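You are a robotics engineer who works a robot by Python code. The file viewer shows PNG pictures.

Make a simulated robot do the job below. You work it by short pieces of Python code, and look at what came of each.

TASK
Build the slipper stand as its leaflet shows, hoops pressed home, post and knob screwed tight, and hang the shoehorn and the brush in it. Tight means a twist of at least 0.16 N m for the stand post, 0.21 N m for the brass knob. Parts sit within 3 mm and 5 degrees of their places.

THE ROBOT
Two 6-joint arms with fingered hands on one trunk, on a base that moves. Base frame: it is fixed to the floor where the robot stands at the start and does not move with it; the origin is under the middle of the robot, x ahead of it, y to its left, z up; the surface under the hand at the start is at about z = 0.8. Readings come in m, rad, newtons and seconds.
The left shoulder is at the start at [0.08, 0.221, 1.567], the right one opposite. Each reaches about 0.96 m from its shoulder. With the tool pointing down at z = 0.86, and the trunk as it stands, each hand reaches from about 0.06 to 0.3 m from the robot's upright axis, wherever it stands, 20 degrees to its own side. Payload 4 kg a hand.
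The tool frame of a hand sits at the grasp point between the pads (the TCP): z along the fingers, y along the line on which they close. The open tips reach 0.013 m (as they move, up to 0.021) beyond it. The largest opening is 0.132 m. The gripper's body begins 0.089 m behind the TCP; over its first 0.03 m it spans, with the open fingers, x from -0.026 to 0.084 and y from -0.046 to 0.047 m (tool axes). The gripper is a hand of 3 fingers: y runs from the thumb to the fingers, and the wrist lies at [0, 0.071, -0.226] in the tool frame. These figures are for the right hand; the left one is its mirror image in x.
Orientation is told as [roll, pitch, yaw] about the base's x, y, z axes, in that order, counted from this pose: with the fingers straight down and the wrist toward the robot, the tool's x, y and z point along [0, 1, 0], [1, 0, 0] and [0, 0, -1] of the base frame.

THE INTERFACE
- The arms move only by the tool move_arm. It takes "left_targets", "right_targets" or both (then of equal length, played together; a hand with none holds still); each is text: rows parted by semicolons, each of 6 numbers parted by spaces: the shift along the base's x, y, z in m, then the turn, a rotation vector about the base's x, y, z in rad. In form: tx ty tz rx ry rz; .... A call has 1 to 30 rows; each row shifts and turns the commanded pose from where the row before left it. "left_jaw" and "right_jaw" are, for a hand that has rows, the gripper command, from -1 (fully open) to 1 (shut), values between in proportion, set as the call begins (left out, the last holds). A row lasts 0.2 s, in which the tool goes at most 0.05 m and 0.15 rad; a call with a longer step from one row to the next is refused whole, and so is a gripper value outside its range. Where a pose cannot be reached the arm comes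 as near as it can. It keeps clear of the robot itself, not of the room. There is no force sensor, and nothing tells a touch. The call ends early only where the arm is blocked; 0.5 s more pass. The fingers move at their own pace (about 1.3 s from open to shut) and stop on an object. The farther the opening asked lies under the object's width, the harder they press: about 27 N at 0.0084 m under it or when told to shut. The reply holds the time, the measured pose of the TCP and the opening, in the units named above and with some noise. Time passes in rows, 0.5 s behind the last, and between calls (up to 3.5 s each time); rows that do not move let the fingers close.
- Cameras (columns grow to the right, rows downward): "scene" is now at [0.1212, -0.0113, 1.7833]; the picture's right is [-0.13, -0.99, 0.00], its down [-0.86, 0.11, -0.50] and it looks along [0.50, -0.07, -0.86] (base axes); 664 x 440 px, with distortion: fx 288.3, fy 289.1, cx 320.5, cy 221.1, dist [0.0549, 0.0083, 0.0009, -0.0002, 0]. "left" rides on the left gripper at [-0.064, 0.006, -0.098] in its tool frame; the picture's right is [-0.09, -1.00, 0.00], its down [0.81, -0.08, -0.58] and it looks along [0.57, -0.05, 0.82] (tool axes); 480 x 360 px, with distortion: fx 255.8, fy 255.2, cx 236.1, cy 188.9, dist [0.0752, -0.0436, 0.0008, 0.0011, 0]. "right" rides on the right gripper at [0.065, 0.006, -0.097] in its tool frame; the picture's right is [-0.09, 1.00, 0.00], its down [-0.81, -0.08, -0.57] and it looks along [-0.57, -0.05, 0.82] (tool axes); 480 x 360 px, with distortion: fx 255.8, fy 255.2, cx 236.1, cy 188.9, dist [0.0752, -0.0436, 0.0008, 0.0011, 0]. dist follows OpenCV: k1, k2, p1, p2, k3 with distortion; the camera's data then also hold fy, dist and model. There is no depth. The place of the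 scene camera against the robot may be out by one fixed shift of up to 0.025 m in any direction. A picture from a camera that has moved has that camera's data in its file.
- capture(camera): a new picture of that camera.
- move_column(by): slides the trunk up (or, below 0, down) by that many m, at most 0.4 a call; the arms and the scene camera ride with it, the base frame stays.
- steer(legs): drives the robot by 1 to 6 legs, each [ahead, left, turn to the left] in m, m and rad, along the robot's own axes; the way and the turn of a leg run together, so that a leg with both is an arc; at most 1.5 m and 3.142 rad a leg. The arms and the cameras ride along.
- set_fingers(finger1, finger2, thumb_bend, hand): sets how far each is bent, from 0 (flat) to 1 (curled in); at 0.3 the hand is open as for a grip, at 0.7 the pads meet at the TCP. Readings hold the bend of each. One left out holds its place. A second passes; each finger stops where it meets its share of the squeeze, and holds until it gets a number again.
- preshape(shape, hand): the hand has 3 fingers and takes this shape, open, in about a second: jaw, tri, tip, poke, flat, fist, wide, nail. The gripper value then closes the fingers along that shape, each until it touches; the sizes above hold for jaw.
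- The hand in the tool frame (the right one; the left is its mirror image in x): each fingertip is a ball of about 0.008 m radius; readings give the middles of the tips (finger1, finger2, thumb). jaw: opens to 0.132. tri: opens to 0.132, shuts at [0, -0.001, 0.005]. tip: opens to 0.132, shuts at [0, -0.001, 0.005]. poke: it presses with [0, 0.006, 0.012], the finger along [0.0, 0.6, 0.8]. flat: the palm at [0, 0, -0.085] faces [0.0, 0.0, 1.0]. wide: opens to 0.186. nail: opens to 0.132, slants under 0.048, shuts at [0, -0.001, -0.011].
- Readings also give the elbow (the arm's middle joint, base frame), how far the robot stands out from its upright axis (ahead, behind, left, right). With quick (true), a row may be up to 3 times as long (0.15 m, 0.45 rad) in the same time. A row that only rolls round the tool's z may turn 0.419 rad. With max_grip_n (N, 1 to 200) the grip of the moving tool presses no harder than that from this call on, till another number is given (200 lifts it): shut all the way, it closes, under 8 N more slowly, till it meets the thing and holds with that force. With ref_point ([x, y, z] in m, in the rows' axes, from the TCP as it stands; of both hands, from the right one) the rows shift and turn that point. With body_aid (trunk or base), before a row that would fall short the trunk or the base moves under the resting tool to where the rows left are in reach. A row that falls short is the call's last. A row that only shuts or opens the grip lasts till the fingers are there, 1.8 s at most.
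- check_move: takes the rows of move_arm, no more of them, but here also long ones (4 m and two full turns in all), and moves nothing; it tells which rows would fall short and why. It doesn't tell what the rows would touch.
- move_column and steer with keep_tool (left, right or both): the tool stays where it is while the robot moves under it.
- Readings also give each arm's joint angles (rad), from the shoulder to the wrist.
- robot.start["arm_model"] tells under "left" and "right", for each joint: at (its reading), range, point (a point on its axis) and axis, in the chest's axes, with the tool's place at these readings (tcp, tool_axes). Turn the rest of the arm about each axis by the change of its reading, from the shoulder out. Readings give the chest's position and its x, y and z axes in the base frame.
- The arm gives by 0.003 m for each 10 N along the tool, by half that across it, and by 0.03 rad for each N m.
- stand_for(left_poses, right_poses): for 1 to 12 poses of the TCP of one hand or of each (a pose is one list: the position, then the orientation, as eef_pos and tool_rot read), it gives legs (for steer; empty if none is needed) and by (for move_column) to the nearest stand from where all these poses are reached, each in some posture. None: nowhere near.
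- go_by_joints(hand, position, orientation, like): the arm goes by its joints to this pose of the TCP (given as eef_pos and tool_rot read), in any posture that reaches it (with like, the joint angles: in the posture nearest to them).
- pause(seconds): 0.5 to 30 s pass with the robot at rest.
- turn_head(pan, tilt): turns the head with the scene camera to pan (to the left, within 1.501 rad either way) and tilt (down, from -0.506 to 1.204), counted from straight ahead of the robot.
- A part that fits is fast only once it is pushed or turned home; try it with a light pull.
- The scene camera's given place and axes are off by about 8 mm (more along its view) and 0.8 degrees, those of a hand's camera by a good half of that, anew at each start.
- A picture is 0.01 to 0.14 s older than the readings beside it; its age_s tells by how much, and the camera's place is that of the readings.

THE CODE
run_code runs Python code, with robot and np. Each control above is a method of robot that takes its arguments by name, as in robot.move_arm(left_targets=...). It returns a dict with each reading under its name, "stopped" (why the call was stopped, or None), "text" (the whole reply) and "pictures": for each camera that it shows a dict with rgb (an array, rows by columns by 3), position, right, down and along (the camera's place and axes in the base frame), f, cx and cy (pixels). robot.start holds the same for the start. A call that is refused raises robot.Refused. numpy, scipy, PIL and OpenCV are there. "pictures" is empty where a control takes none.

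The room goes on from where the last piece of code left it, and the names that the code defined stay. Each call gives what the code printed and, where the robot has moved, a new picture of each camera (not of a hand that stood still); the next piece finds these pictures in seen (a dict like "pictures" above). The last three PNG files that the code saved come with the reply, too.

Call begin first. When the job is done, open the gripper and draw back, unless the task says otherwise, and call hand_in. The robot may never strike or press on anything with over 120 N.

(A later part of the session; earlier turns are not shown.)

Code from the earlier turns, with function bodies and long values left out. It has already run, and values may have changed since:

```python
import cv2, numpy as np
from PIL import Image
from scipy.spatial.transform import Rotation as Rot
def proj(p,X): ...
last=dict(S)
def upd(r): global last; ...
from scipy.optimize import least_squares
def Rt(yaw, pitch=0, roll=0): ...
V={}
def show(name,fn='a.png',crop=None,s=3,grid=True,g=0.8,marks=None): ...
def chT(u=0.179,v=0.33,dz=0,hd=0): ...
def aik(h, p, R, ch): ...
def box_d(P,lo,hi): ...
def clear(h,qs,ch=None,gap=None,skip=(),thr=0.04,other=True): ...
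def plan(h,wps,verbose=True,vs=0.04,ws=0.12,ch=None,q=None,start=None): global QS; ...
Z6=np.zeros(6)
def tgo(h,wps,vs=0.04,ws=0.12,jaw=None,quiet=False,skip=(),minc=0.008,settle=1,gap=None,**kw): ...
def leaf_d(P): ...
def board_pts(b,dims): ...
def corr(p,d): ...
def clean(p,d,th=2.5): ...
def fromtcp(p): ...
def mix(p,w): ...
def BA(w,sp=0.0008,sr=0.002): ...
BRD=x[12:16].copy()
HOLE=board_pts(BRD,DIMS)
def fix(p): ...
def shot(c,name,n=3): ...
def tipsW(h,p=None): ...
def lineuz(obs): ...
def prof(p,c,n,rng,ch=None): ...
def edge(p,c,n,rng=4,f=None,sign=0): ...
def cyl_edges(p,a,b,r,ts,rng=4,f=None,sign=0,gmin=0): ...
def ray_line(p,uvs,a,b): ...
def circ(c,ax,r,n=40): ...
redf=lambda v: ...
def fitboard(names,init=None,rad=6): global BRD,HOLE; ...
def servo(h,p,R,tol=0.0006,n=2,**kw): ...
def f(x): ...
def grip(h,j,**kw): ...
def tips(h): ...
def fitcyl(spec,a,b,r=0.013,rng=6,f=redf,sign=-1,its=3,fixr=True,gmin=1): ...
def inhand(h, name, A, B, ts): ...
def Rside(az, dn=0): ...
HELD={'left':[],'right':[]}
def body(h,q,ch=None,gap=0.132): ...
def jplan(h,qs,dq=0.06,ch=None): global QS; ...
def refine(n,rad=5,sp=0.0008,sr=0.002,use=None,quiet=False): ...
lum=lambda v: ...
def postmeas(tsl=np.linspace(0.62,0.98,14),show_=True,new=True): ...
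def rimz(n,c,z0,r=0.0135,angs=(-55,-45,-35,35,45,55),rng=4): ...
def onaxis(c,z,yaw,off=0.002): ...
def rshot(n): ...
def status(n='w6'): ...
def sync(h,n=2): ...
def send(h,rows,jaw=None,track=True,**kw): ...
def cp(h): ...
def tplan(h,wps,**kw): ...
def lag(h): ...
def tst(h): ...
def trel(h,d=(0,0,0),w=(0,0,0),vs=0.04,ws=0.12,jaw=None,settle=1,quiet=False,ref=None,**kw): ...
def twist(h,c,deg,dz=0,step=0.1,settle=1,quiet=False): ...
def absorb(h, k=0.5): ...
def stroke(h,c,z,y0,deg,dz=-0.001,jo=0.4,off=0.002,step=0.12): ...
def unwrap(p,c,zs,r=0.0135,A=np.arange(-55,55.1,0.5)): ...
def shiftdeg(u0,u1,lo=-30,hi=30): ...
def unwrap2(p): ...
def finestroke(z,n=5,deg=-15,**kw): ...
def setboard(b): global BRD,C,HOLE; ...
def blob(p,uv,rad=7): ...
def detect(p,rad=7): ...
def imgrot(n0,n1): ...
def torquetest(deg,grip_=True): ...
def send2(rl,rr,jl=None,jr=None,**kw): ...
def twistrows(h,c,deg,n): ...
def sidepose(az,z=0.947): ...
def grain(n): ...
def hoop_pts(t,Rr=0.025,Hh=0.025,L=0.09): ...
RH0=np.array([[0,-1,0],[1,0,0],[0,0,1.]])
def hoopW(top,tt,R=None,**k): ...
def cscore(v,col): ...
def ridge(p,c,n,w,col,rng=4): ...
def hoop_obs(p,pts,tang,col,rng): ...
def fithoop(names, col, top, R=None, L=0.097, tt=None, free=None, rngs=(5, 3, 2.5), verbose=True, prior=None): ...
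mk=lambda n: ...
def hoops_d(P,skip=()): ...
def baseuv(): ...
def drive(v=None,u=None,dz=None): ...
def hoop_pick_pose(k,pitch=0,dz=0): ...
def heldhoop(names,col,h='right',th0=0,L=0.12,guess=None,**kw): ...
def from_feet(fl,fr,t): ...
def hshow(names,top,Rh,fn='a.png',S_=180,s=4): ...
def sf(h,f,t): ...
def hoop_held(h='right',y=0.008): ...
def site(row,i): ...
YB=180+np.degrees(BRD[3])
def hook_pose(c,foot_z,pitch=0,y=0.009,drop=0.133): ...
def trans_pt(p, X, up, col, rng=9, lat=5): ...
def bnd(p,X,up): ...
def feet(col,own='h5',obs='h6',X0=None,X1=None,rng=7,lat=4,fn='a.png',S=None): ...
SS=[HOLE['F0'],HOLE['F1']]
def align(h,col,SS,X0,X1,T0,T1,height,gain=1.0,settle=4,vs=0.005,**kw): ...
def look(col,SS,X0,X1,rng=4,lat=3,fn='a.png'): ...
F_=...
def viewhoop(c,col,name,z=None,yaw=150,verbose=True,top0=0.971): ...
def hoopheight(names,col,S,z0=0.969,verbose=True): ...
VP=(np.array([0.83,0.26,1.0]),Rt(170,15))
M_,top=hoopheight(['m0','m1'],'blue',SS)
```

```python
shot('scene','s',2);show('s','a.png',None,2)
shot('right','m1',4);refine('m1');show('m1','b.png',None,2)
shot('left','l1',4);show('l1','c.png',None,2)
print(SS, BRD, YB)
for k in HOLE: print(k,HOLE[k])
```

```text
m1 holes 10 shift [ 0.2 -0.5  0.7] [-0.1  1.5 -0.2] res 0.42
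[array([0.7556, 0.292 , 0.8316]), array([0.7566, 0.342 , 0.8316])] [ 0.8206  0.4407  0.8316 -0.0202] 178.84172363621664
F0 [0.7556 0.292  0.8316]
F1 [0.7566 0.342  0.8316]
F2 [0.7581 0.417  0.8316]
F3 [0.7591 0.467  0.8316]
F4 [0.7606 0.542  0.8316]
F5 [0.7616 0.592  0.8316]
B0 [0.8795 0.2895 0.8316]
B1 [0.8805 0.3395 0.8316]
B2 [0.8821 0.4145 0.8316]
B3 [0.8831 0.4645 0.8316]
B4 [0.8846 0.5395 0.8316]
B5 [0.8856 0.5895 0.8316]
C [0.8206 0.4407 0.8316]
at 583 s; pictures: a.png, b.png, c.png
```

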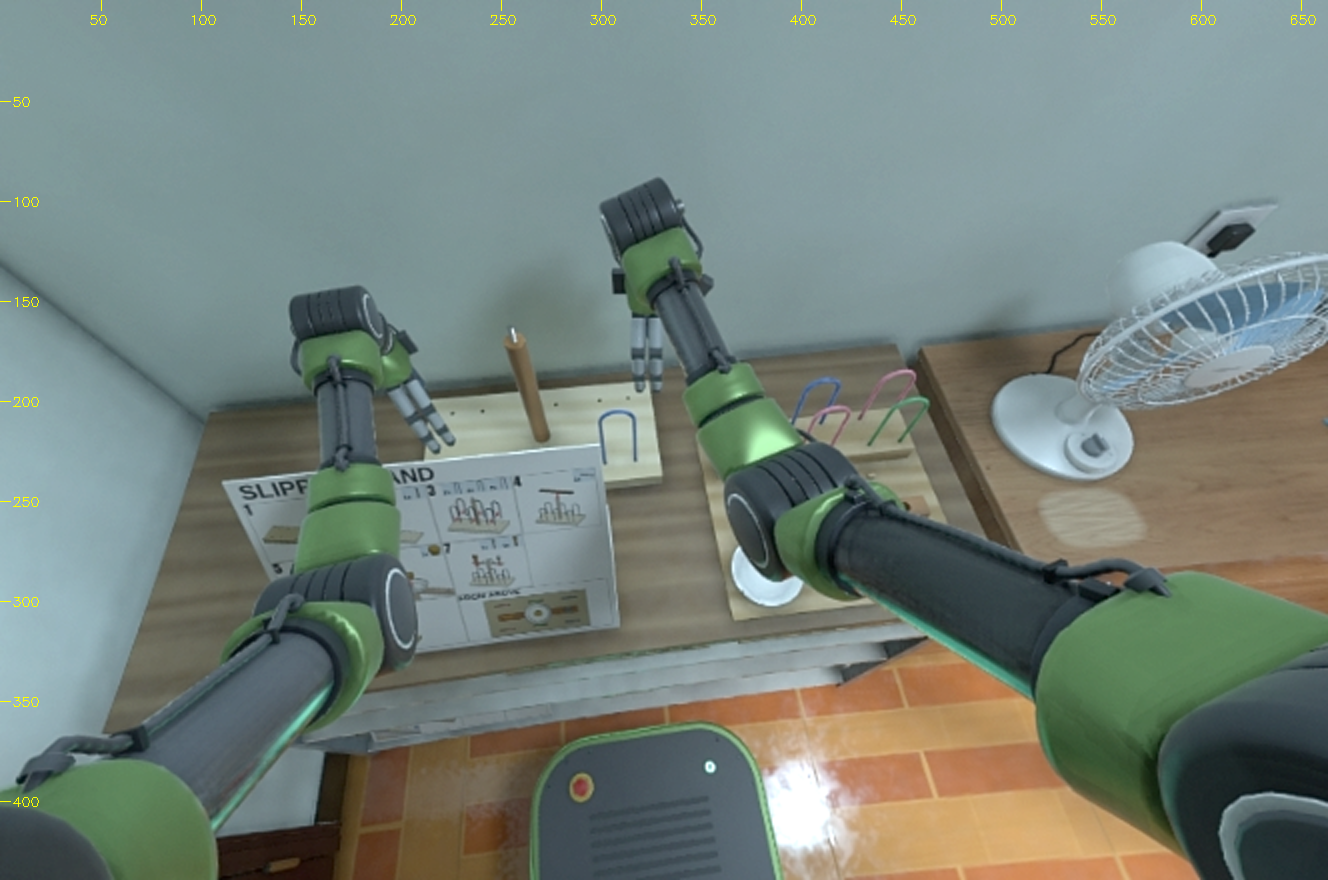

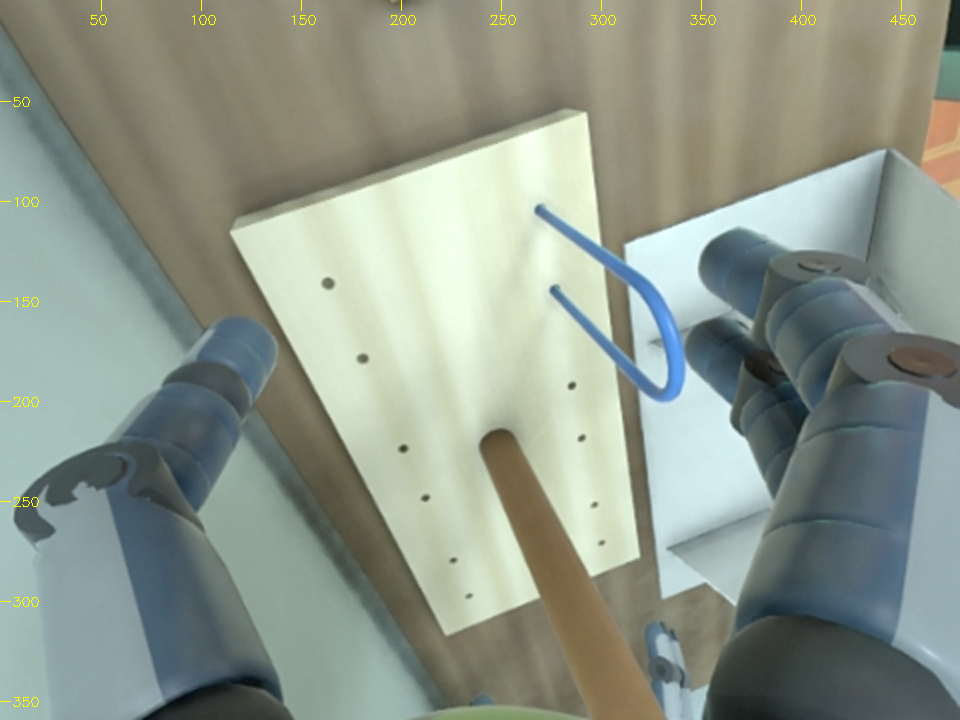

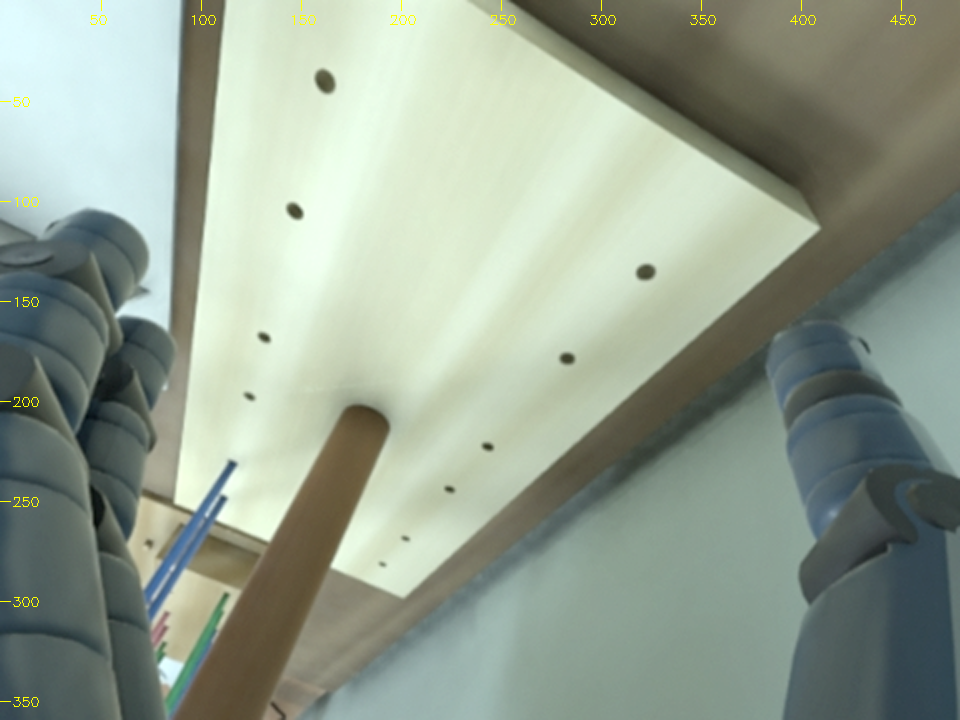

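```python
P_,top=hoopheight(['m1'],'blue',SS)
HELD['right']=[]
tgo('right',[([0.80,0.30,1.03],Rt(YB,5))],vs=0.02,jaw=0.5,max_grip_n=200)
tgo('right',[([top[0]-0.001,top[1],top[2]+0.0103+0.008],Rt(YB))],vs=0.02,jaw=1,settle=4)
tips('right')
def lagm(h,n=4):
    L=[]
    for i in range(n):
        s=shot(h,'_s',1);t,R=s['tool'];c,Rc=cp(h);L.append(np.r_[(t-c)*1000,Rot.from_matrix(R@Rc.T).as_rotvec()*1000])
    return np.mean(L,0).round(1)
print(lagm('right'),lagm('right'),lagm('right',1),lagm('right',1))
shot('right','r',3);show('r','a.png',None,2,marks=proj(V['r'],[top]+list(SS)))
shot('scene','s',2);show('s','b.png',(250,130,400,260),6)
```

```text
blue top above board mm 138.0 +-0.2 lean deg [1.9 0. ] top [0.7612 0.3169 0.9696] res 0.08 {'m1': 37} ['m1']
right t 584.5 uvz [0.7996 0.3001 1.0292] rpy [  0.1  -4.9 178.7] gap 0.0382 lag [-0.5  0.1 -0.8  0.7 -2.3 -2.1]
right t 586.5 uvz [0.7585 0.3177 0.9871] rpy [ -0.2  -0.1 178.7] gap 0.0 lag [-1.7  0.7 -0.8  4.   0.9 -2.1]
  tips [[0.0124, 0.0008, 0.003], [-0.0121, 0.0014, 0.0029], [-0.001, -0.0003, 0.0007]] [0.73, 0.73, 0.76] 0.0
[-0.7  0.2 -0.4  3.4  0.5 -2.9] [-0.7  0.2 -0.4  3.4  0.5 -2.9] [-0.7  0.2 -0.4  3.4  0.5 -2.9] [-0.7  0.2 -0.4  3.4  0.5 -2.9]
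at 587 s; pictures: scene, right, a.png, b.png
```

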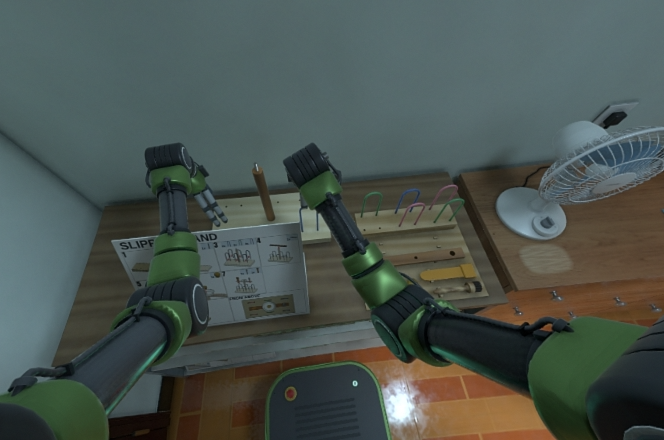

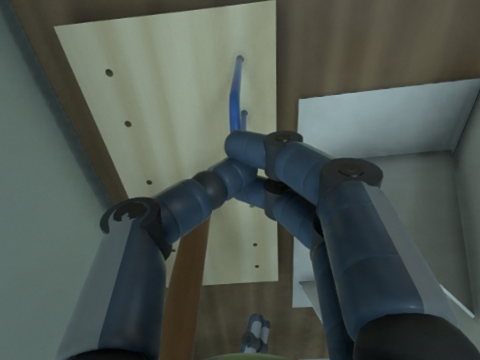

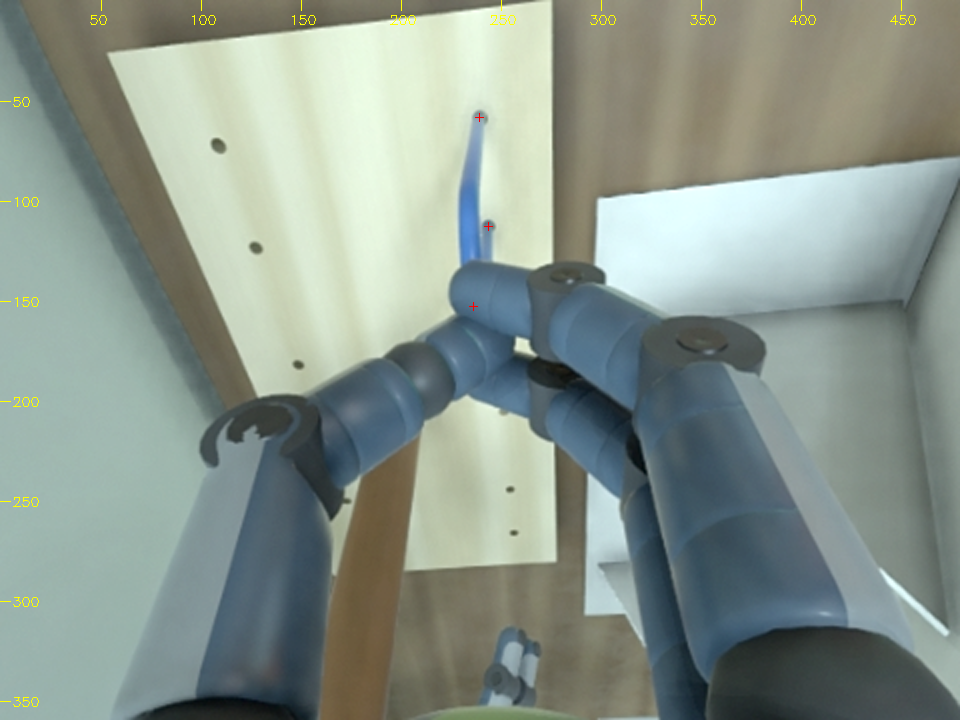

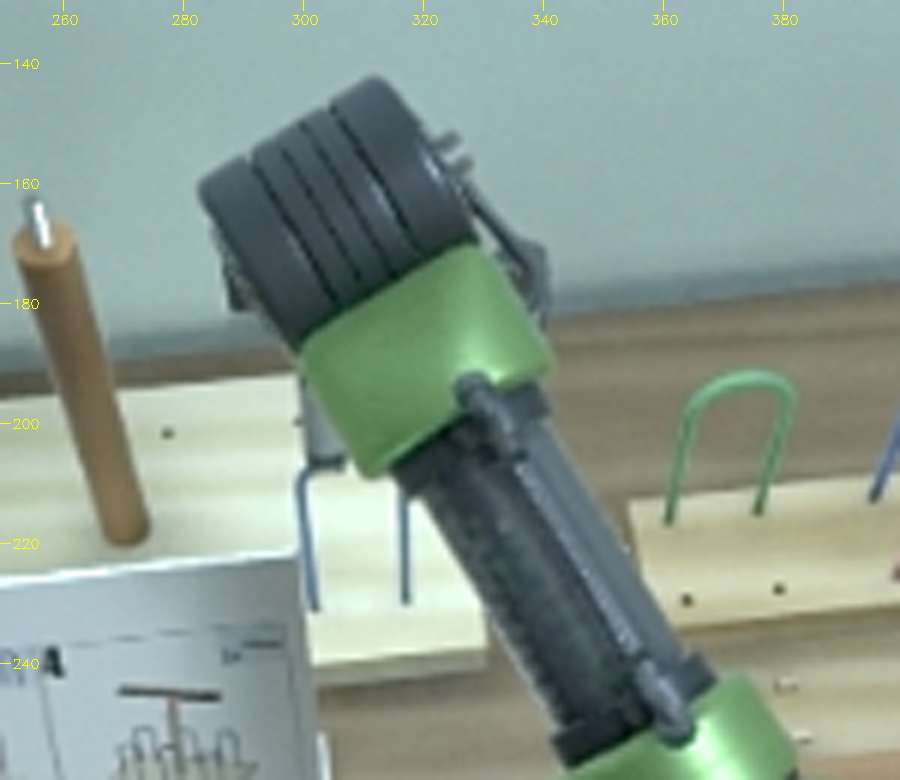

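```python
sf('right',0.712,0.725)
def st(h):
    send(h,[Z6]);L=lagm(h,1);T=np.array(last[h+'_fingertips'])*1000
    print('cmd z %.4f'%cp(h)[0][2],'lag',L,'tips y',T[:,1].round(1),'z',T[:,2].round(1));return L,T
st('right')
trel('right',(0,0,-0.004),vs=0.002,quiet=True);st('right')
for i in range(3):
    trel('right',(0,0,-0.002),vs=0.002,quiet=True);st('right')
shot('right','r',3);show('r','a.png',(140,20,340,220),4,marks=proj(V['r'],[top]+list(SS)))
```

```text
tips [[0.0123, 0.0062, 0.0042], [-0.0121, 0.0066, 0.0038], [-0.0004, -0.0048, 0.0025]] [0.71, 0.71, 0.72] 0.0013
cmd z 0.9879 lag [-0.5  0.3 -0.4  3.4  0.5 -2.9] tips y [ 6.2  6.6 -4.8] z [4.2 3.8 2.5]
cmd z 0.9839 lag [ 0.   0.7 -0.5  3.5  1.  -2.2] tips y [ 6.2  6.6 -4.8] z [4.2 3.8 2.5]
cmd z 0.9819 lag [ 0.2  1.2  0.   3.9  0.1 -1.8] tips y [ 6.2  6.6 -4.6] z [4.2 3.8 2.8]
cmd z 0.9799 lag [-0.   0.7  0.3  3.7  0.8 -2.4] tips y [ 5.7  4.4 -6.7] z [4.2 4.2 2.2]
cmd z 0.9779 lag [ 1.4  0.8  0.   3.9  4.  -3.1] tips y [10.5 10.7 -5.3] z [3.6 4.1 3.7]
at 594 s; pictures: scene, right, a.png
```

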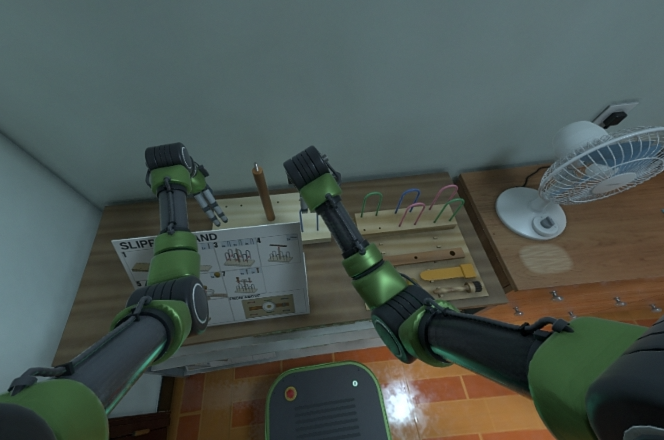

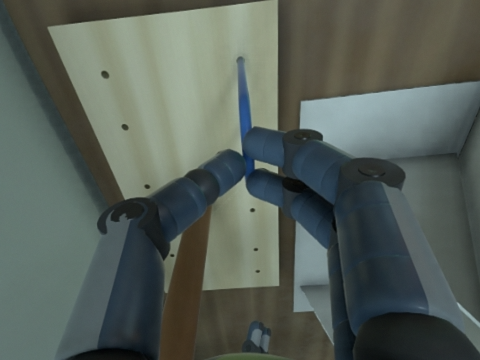

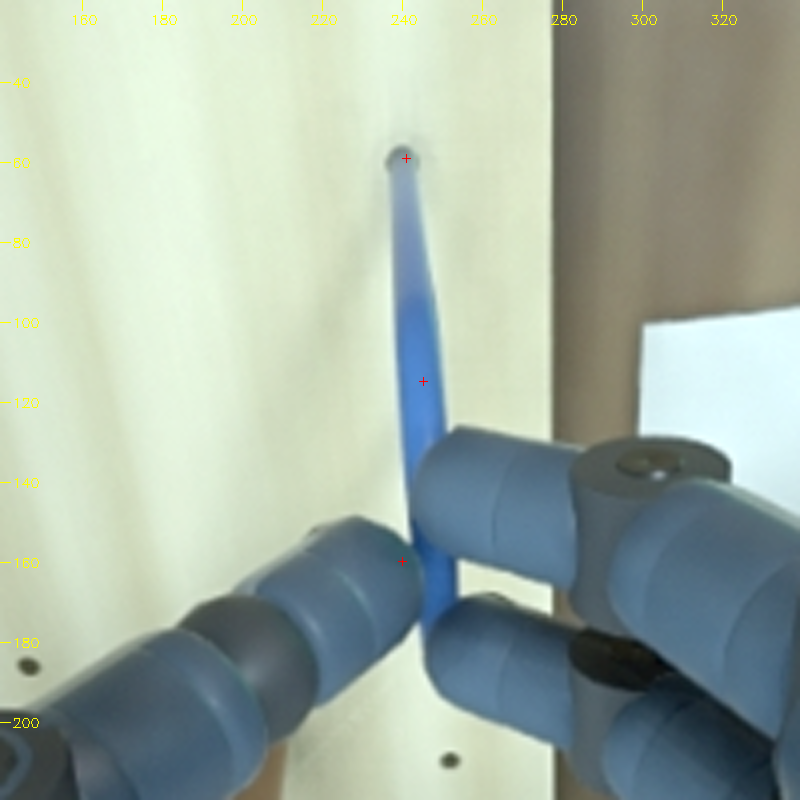

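```python
trel('right',(0,0,0.012),vs=0.004,quiet=True)
tgo('right',[([0.765,0.30,1.04],Rt(YB))],vs=0.02)
ims=[]
for shp in ['fist','flat','poke']:
    r=upd(robot.preshape(shape=shp,hand='right'));send('right',[Z6]*2);tips('right')
    shot('right','r_'+shp,2);shot('scene','s',2);ims.append(show('r_'+shp,None,None,1))
Image.fromarray(np.hstack(ims)).save('a.png')
print(r['text'])
```

```text
right t 596.9 uvz [0.7645 0.3003 1.0392] rpy [ -0.2  -0.1 178.5] gap 0.002 lag [-0.5  0.2 -0.8  4.   0.9 -5.1]
  tips [[0.0122, -0.0343, -0.0759], [-0.0123, -0.035, -0.0756], [0.0001, 0.0064, 0.0036]] [1.0, 1.0, 0.7] 0.0002
  tips [[0.0115, -0.0247, -0.0018], [-0.0119, -0.0221, 0.0023], [0.0003, 0.0239, 0.0006]] [0.81, 0.8, 0.04] 0.1263
  tips [[0.0112, -0.0155, -0.0401], [-0.0117, -0.0157, -0.0408], [0.0, 0.0383, -0.0181]] [0.95, 0.95, 0.7] 0.0
time: 601.7
left_eef_pos: [0.9629, 0.3532, 0.9208]
left_tool_rot: [0.15, -0.201, -3.068]
left_finger_gap: 0.1314
left_shape: jaw
left_bend: [0.3, 0.3, 0.3]
left_fingertips: [[-0.0115, 0.0743, 0.0053], [0.0119, 0.0747, 0.0054], [0.0004, -0.0747, 0.0041]]
left_joint angles: [0.127, 0.454, 0.0, 1.251, 0.01, -1.187, -2.861]
left_elbow: [0.5923, 0.4345, 1.1478]
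right_eef_pos: [0.8171, 0.0836, 1.0391]
right_tool_rot: [-0.002, -0.001, 2.844]
right_finger_gap: 0.0
right_shape: poke
right_bend: [0.96, 0.96, 0.7]
right_fingertips: [[0.0123, -0.017, -0.04], [-0.012, -0.0177, -0.04], [0.0, 0.0383, -0.0181]]
right_joint angles: [-0.415, 0.335, 0.0, 1.77, -0.279, -1.456, -2.759]
right_elbow: [0.4367, 0.0609, 1.1255]
trunk travel left (down, up): [-0.72, 0.12]
robot x, y, heading: [0.2599, 0.2655, -0.269]
stands out: [0.738, 0.29, 0.375, 0.314]
chest position: [0.2641, 0.2669, 1.4678]
chest axes: [[0.9645, -0.2641, -0.0029], [0.2641, 0.9645, -0.0007], [0.003, -0.0001, 1.0]]
head pan, tilt: [-0.131, 1.038]
at 603 s; pictures: scene, right, a.png
```

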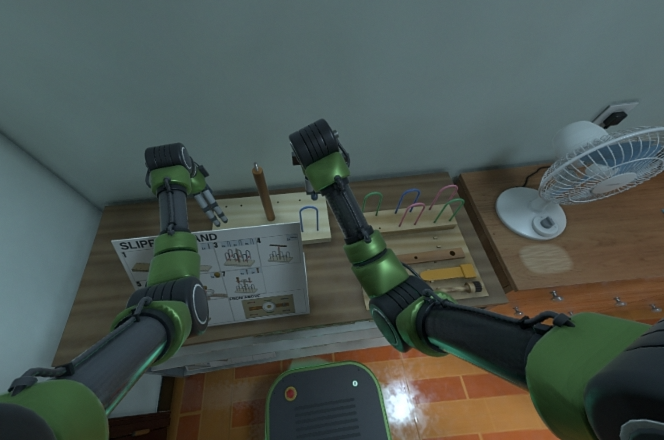

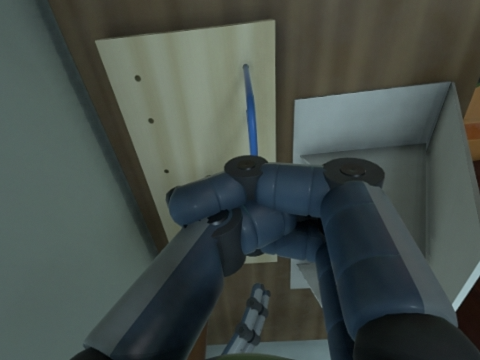

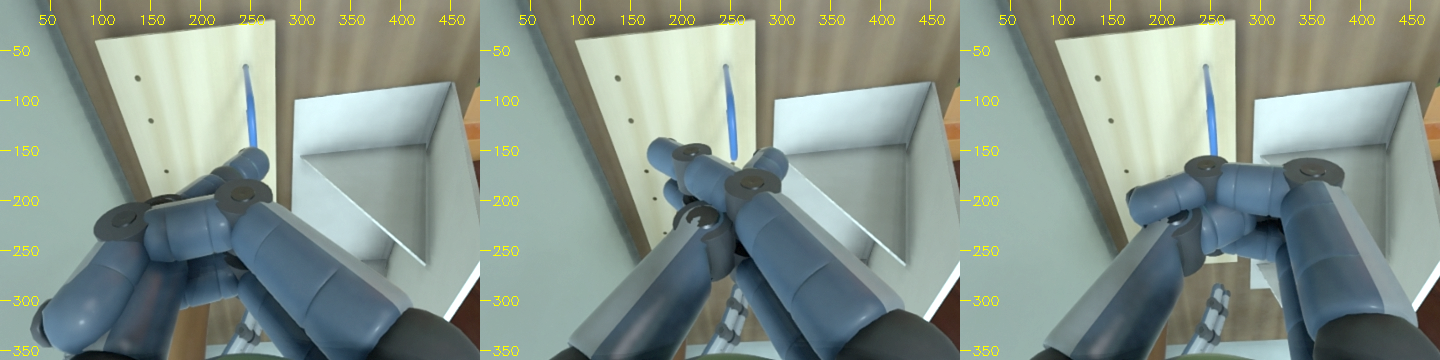

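```python
r=upd(robot.preshape(shape='jaw',hand='right'));send('right',[Z6]*5);tips('right')
shot('right','r_jaw',2);show('r_jaw','a.png',None,2)
```

```text
tips [[0.0114, 0.0729, 0.0064], [-0.0117, 0.0745, 0.0063], [0.0003, -0.0745, 0.0041]] [0.3, 0.3, 0.3] 0.1317
at 605 s; pictures: scene, right, a.png
```

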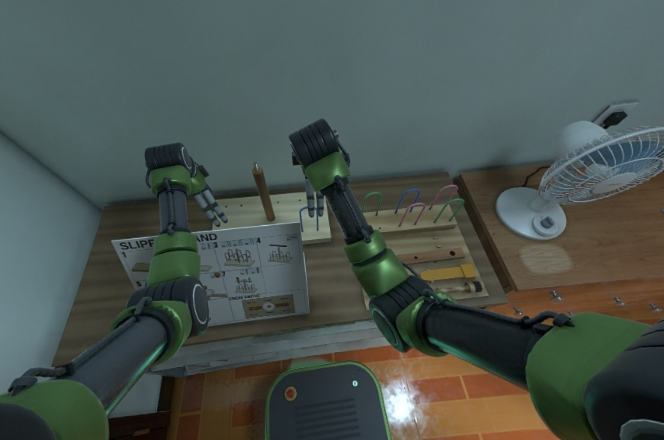

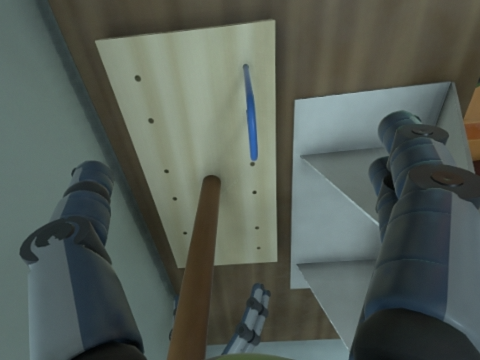

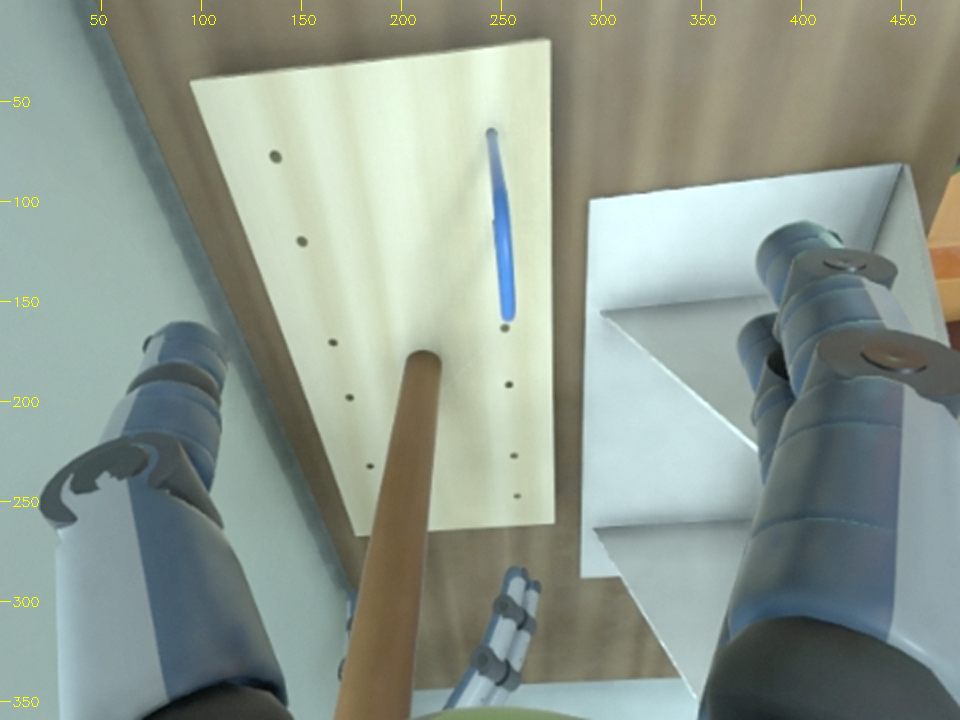

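```python
def palm_pose(c,yaw,pitch=0,roll=0,zt=0.9726,off=(0,0)):
    R=Rt(yaw,pitch,roll);return np.array([c[0],c[1],zt])+0.085*R[:,2]-off[0]*R[:,0]-off[1]*R[:,1],R
for row in 'FB':
  for i in range(3):
    c=site(row,i);res=[]
    for h in('right','left'):
      for bv in(0.2,0.27,0.33,0.4,0.47,0.55):
        for dz in(-0.1,0.0):
          ch=chT(0.183,bv,dz)
          for yaw in range(-180,180,30):
            for pitch in(0,10):
              p,R=palm_pose(c,yaw+YB-180,pitch,zt=0.966)
              q,e,m=aik(h,p,R,ch)
              if e>1e-3 or q[3]<0.2: continue
              cl=clear(h,[q],ch,gap=0.04,other=False,thr=0.1,skip=('board','table'))
              k=min(cl,key=lambda k:cl[k][0]) if cl else None
              res.append((cl[k][0] if k else 0.1,h,bv,dz,yaw,pitch,k,cl[k][1] if k else '',round(m,2)))
    res.sort(key=lambda r:-r[0])
    print(row,i,len(res))
    for pt in(0,10):
        for r in [r for r in res if r[5]==pt][:4]: print('   ',r)
    for r in [r for r in res if r[1]=='right' and r[4]==-180 and r[3]==-0.1][:3]: print('  R180',r)
```

```text
F 0 291
    (np.float64(0.062), 'left', 0.33, -0.1, -30, 0, 'leaf', 'fore', np.float64(0.07))
    (np.float64(0.058), 'right', 0.2, -0.1, -60, 0, 'post', 'cam', np.float64(0.56))
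    (np.float64(0.058), 'right', 0.27, -0.1, -60, 0, 'post', 'cam', np.float64(0.41))
    (np.float64(0.058), 'right', 0.33, -0.1, -60, 0, 'post', 'cam', np.float64(0.31))
    (np.float64(0.069), 'right', 0.2, -0.1, -90, 10, 'leaf', 'flange', np.float64(0.72))
    (np.float64(0.069), 'right', 0.27, -0.1, -90, 10, 'leaf', 'flange', np.float64(0.59))
    (np.float64(0.069), 'right', 0.33, -0.1, -90, 10, 'leaf', 'flange', np.float64(0.49))
    (np.float64(0.069), 'right', 0.33, 0.0, -90, 10, 'leaf', 'flange', np.float64(0.52))
  R180 (np.float64(0.008), 'right', 0.2, -0.1, -180, 10, 'leaf', 'wrist', np.float64(0.6))
  R180 (np.float64(0.008), 'right', 0.27, -0.1, -180, 10, 'leaf', 'wrist', np.float64(0.47))
  R180 (np.float64(0.008), 'right', 0.33, -0.1, -180, 10, 'leaf', 'wrist', np.float64(0.35))
F 1 273
    (np.float64(0.009), 'right', 0.33, -0.1, 120, 0, 'post', 'palm', np.float64(0.49))
    (np.float64(0.009), 'right', 0.55, 0.0, 120, 0, 'post', 'palm', np.float64(0.74))
    (np.float64(0.009), 'left', 0.2, 0.0, -120, 0, 'post', 'palm', np.float64(0.9))
    (np.float64(0.009), 'left', 0.33, 0.0, -120, 0, 'post', 'palm', np.float64(0.76))
    (np.float64(-0.001), 'right', 0.27, -0.1, -180, 10, 'post', 'palm', np.float64(0.69))
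    (np.float64(-0.001), 'right', 0.27, -0.1, -150, 10, 'post', 'palm', np.float64(0.05))
    (np.float64(-0.001), 'right', 0.33, -0.1, -180, 10, 'post', 'palm', np.float64(0.59))
    (np.float64(-0.001), 'right', 0.33, -0.1, 150, 10, 'post', 'palm', np.float64(0.65))
  R180 (np.float64(-0.001), 'right', 0.27, -0.1, -180, 10, 'post', 'palm', np.float64(0.69))
  R180 (np.float64(-0.001), 'right', 0.33, -0.1, -180, 10, 'post', 'palm', np.float64(0.59))
  R180 (np.float64(-0.001), 'right', 0.4, -0.1, -180, 10, 'post', 'palm', np.float64(0.46))
F 2 239
    (np.float64(0.058), 'left', 0.33, 0.0, 60, 0, 'post', 'cam', np.float64(0.4))
    (np.float64(0.058), 'left', 0.47, 0.0, 60, 0, 'post', 'cam', np.float64(0.48))
    (np.float64(0.057), 'left', 0.4, 0.0, 60, 0, 'leaf', 'fore', np.float64(0.43))
    (np.float64(0.055), 'right', 0.55, -0.1, 0, 0, 'post', 'wrist', np.float64(0.12))
    (np.float64(0.06), 'left', 0.27, 0.0, 90, 10, 'leaf', 'fore', np.float64(0.34))
    (np.float64(0.056), 'left', 0.55, 0.0, 90, 10, 'leaf', 'fore', np.float64(0.41))
    (np.float64(0.05), 'left', 0.33, 0.0, 90, 10, 'leaf', 'fore', np.float64(0.51))
    (np.float64(0.047), 'left', 0.47, 0.0, 90, 10, 'leaf', 'fore', np.float64(0.59))
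  R180 (np.float64(0.011), 'right', 0.4, -0.1, -180, 10, 'leaf', 'wrist', np.float64(0.7))
  R180 (np.float64(0.011), 'right', 0.47, -0.1, -180, 10, 'leaf', 'wrist', np.float64(0.56))
  R180 (np.float64(0.007), 'right', 0.55, -0.1, -180, 10, 'leaf', 'fore', np.float64(0.41))
B 0 64
    (np.float64(0.05), 'left', 0.2, -0.1, -120, 0, 'wall', 'palm', np.float64(0.55))
    (np.float64(0.037), 'right', 0.27, -0.1, -150, 0, 'wall', 'cam', np.float64(0.04))
    (np.float64(0.037), 'right', 0.33, -0.1, -150, 0, 'wall', 'cam', np.float64(0.16))
    (np.float64(0.037), 'right', 0.4, -0.1, -150, 0, 'wall', 'cam', np.float64(0.3))
    (np.float64(0.04), 'right', 0.33, -0.1, -180, 10, 'wall', 'palm', np.float64(0.33))
    (np.float64(0.04), 'right', 0.4, -0.1, -180, 10, 'wall', 'palm', np.float64(0.17))
    (np.float64(0.04), 'right', 0.47, -0.1, -180, 10, 'leaf', 'fore', np.float64(0.02))
    (np.float64(0.04), 'left', 0.27, -0.1, -180, 10, 'wall', 'palm', np.float64(0.2))
  R180 (np.float64(0.04), 'right', 0.33, -0.1, -180, 10, 'wall', 'palm', np.float64(0.33))
  R180 (np.float64(0.04), 'right', 0.4, -0.1, -180, 10, 'wall', 'palm', np.float64(0.17))
  R180 (np.float64(0.04), 'right', 0.47, -0.1, -180, 10, 'leaf', 'fore', np.float64(0.02))
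B 1 58
    (np.float64(-0.002), 'right', 0.4, -0.1, -120, 0, 'post', 'flange', np.float64(0.34))
    (np.float64(-0.002), 'right', 0.47, -0.1, -120, 0, 'post', 'flange', np.float64(0.63))
    (np.float64(-0.002), 'right', 0.55, -0.1, -120, 0, 'post', 'flange', np.float64(0.74))
    (np.float64(-0.002), 'left', 0.2, -0.1, 120, 0, 'post', 'flange', np.float64(0.69))
    (np.float64(0.005), 'right', 0.47, -0.1, -120, 10, 'wall', 'cam', np.float64(0.18))
    (np.float64(0.005), 'right', 0.55, -0.1, -120, 10, 'wall', 'cam', np.float64(0.5))
    (np.float64(0.004), 'left', 0.4, -0.1, 120, 10, 'wall', 'cam', np.float64(0.18))
    (np.float64(0.003), 'left', 0.2, -0.1, 120, 10, 'wall', 'cam', np.float64(0.4))
  R180 (np.float64(-0.043), 'right', 0.47, -0.1, -180, 10, 'post', 'wrist', np.float64(0.29))
  R180 (np.float64(-0.043), 'right', 0.55, -0.1, -180, 10, 'post', 'wrist', np.float64(0.12))
  R180 (np.float64(-0.056), 'right', 0.4, -0.1, -180, 0, 'post', 'wrist', np.float64(0.5))
B 2 53
    (np.float64(0.03), 'left', 0.2, -0.1, 150, 0, 'wall', 'cam', np.float64(0.71))
    (np.float64(0.03), 'left', 0.55, -0.1, 150, 0, 'wall', 'cam', np.float64(0.23))
    (np.float64(0.028), 'left', 0.27, -0.1, 150, 0, 'leaf', 'fore', np.float64(0.79))
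    (np.float64(0.027), 'right', 0.55, -0.1, -180, 0, 'wall', 'finger', np.float64(0.49))
    (np.float64(0.035), 'right', 0.55, -0.1, -180, 10, 'wall', 'palm', np.float64(0.28))
    (np.float64(0.035), 'left', 0.2, -0.1, -180, 10, 'wall', 'palm', np.float64(0.19))
    (np.float64(0.035), 'left', 0.27, -0.1, -180, 10, 'wall', 'palm', np.float64(0.04))
    (np.float64(0.035), 'left', 0.47, -0.1, -180, 10, 'wall', 'palm', np.float64(0.1))
  R180 (np.float64(0.035), 'right', 0.55, -0.1, -180, 10, 'wall', 'palm', np.float64(0.28))
  R180 (np.float64(0.027), 'right', 0.55, -0.1, -180, 0, 'wall', 'finger', np.float64(0.49))
at 605 s; pictures: none, as the robot has not moved
```

```python
c=site('F',0)
tgo('right',[([c[0],c[1],1.0],Rt(YB))],vs=0.02,jaw=0.6,settle=3)
tgo('right',[([c[0],c[1],0.9696+0.0055],Rt(YB))],vs=0.01,settle=3)
st('right')
send('right',[Z6],jaw=1,max_grip_n=200);st('right');print(last['right_finger_gap'],last['right_bend'])
for i in range(3):
    trel('right',(0,0,-0.002),vs=0.002,quiet=True);st('right')
shot('right','r',3);show('r','a.png',(140,20,340,220),4,marks=proj(V['r'],[top]+list(SS)))
```

```text
near {'leaf': (np.float64(0.019), 'finger', 1)}
right t 606.6 uvz [0.7539 0.3172 1.0005] rpy [ -0.1  -0.1 178.5] gap 0.033 lag [-2.2  0.2  0.5  2.   1.  -5.1]
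right t 608.1 uvz [0.7556 0.3172 0.9747] rpy [ -0.1  -0.1 178.5] gap 0.0265 lag [-0.4  0.2 -0.4  2.   1.  -5.1]
cmd z 0.9751 lag [-0.8 -0.1 -0.2  2.4  1.4 -3.7] tips y [ 21.4  20.7 -21.3] z [5.2 5.2 4.6]
cmd z 0.9751 lag [ 0.9  0.2  3.6  5.3 -3.4 -3. ] tips y [ 5.7  6.3 -1.8] z [4.2 4.  0.4]
0.0018 [0.71, 0.71, 0.77]
cmd z 0.9731 lag [ 0.7  0.1  5.7  5.2 -4.7 -3.2] tips y [ 5.7  6.3 -2.7] z [ 4.2  4.  -0.2]
cmd z 0.9711 lag [ 0.9  0.2  7.6  5.4 -4.4 -3.1] tips y [ 5.7  6.3 -1.9] z [4.2 4.  0.1]
cmd z 0.9691 lag [ 0.9  0.2  9.5  5.5 -4.6 -3.1] tips y [ 5.7  6.3 -1.9] z [4.2 4.  0.1]
at 613 s; pictures: scene, right, a.png
```

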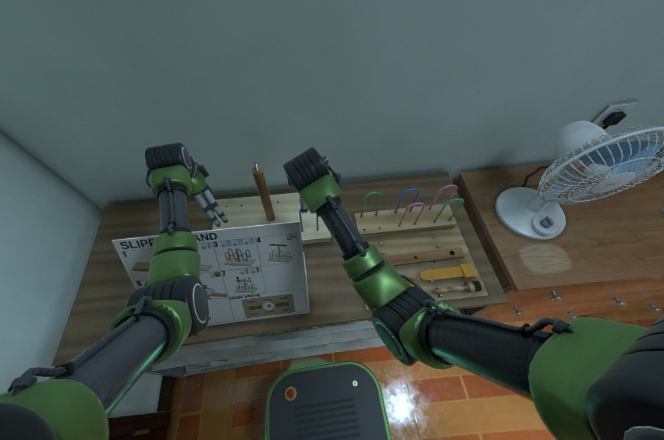

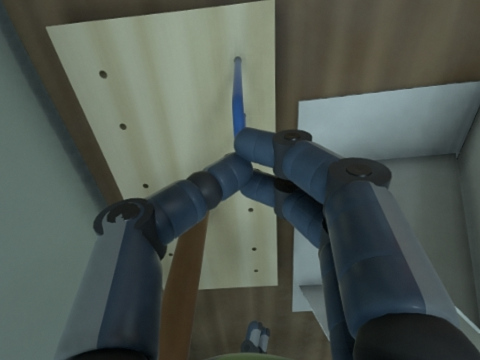

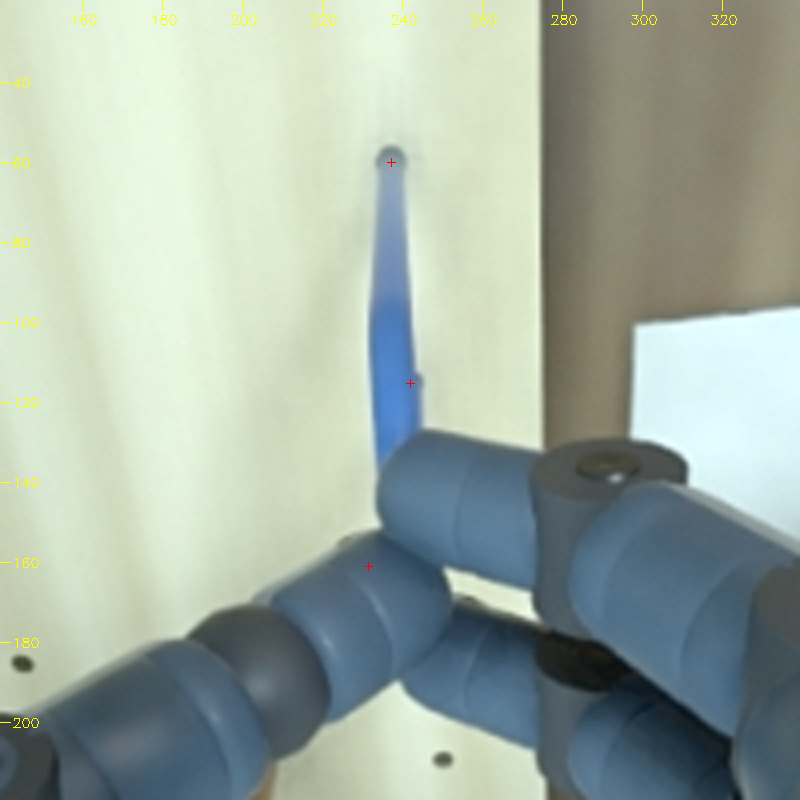

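```python
trel('right',(0,0,-0.0025),vs=0.002,quiet=True);st('right');st('right')
trel('right',(0,0,0.022),vs=0.004,quiet=True);st('right')
tgo('right',[([0.79,0.29,1.02],Rt(175,6)),VP],vs=0.02,jaw=0.3,settle=1)
send('right',[Z6]*2,jaw=-0.6)
shot('right','m1',4);refine('m1');P_,top=hoopheight(['m1'],'blue',SS)
show('m1','a.png',(220,70,380,230),5,marks=proj(V['m1'],P_[::3]))
```

```text
cmd z 0.9666 lag [ 1.1  0.2 11.7  6.1 -5.7 -2.2] tips y [ 5.7  6.3 -1.9] z [4.2 4.  0.1]
cmd z 0.9666 lag [ 1.1  0.2 11.7  6.1 -5.7 -2.2] tips y [ 5.7  6.3 -1.9] z [4.2 4.  0.1]
cmd z 0.9886 lag [-0.7 -0.2 -0.2  3.2  0.1 -1.6] tips y [ 5.5  5.5 -2.8] z [3.7 4.5 0.6]
right t 618.8 uvz [0.8311 0.2605 0.9991] rpy [  2.7 -15.  169.7] gap 0.0458 lag [ 1.1  0.5 -0.9  0.3  4.3  0.4]
m1 holes 10 shift [-1.  -1.2  0.6] [ 0.2  0.7 -0.2] res 0.18
blue top above board mm 137.9 +-0.2 lean deg [ 3.9 -0. ] top [0.7657 0.3168 0.9692] res 0.11 {'m1': 37} ['m1']
at 620 s; pictures: scene, right, a.png
```

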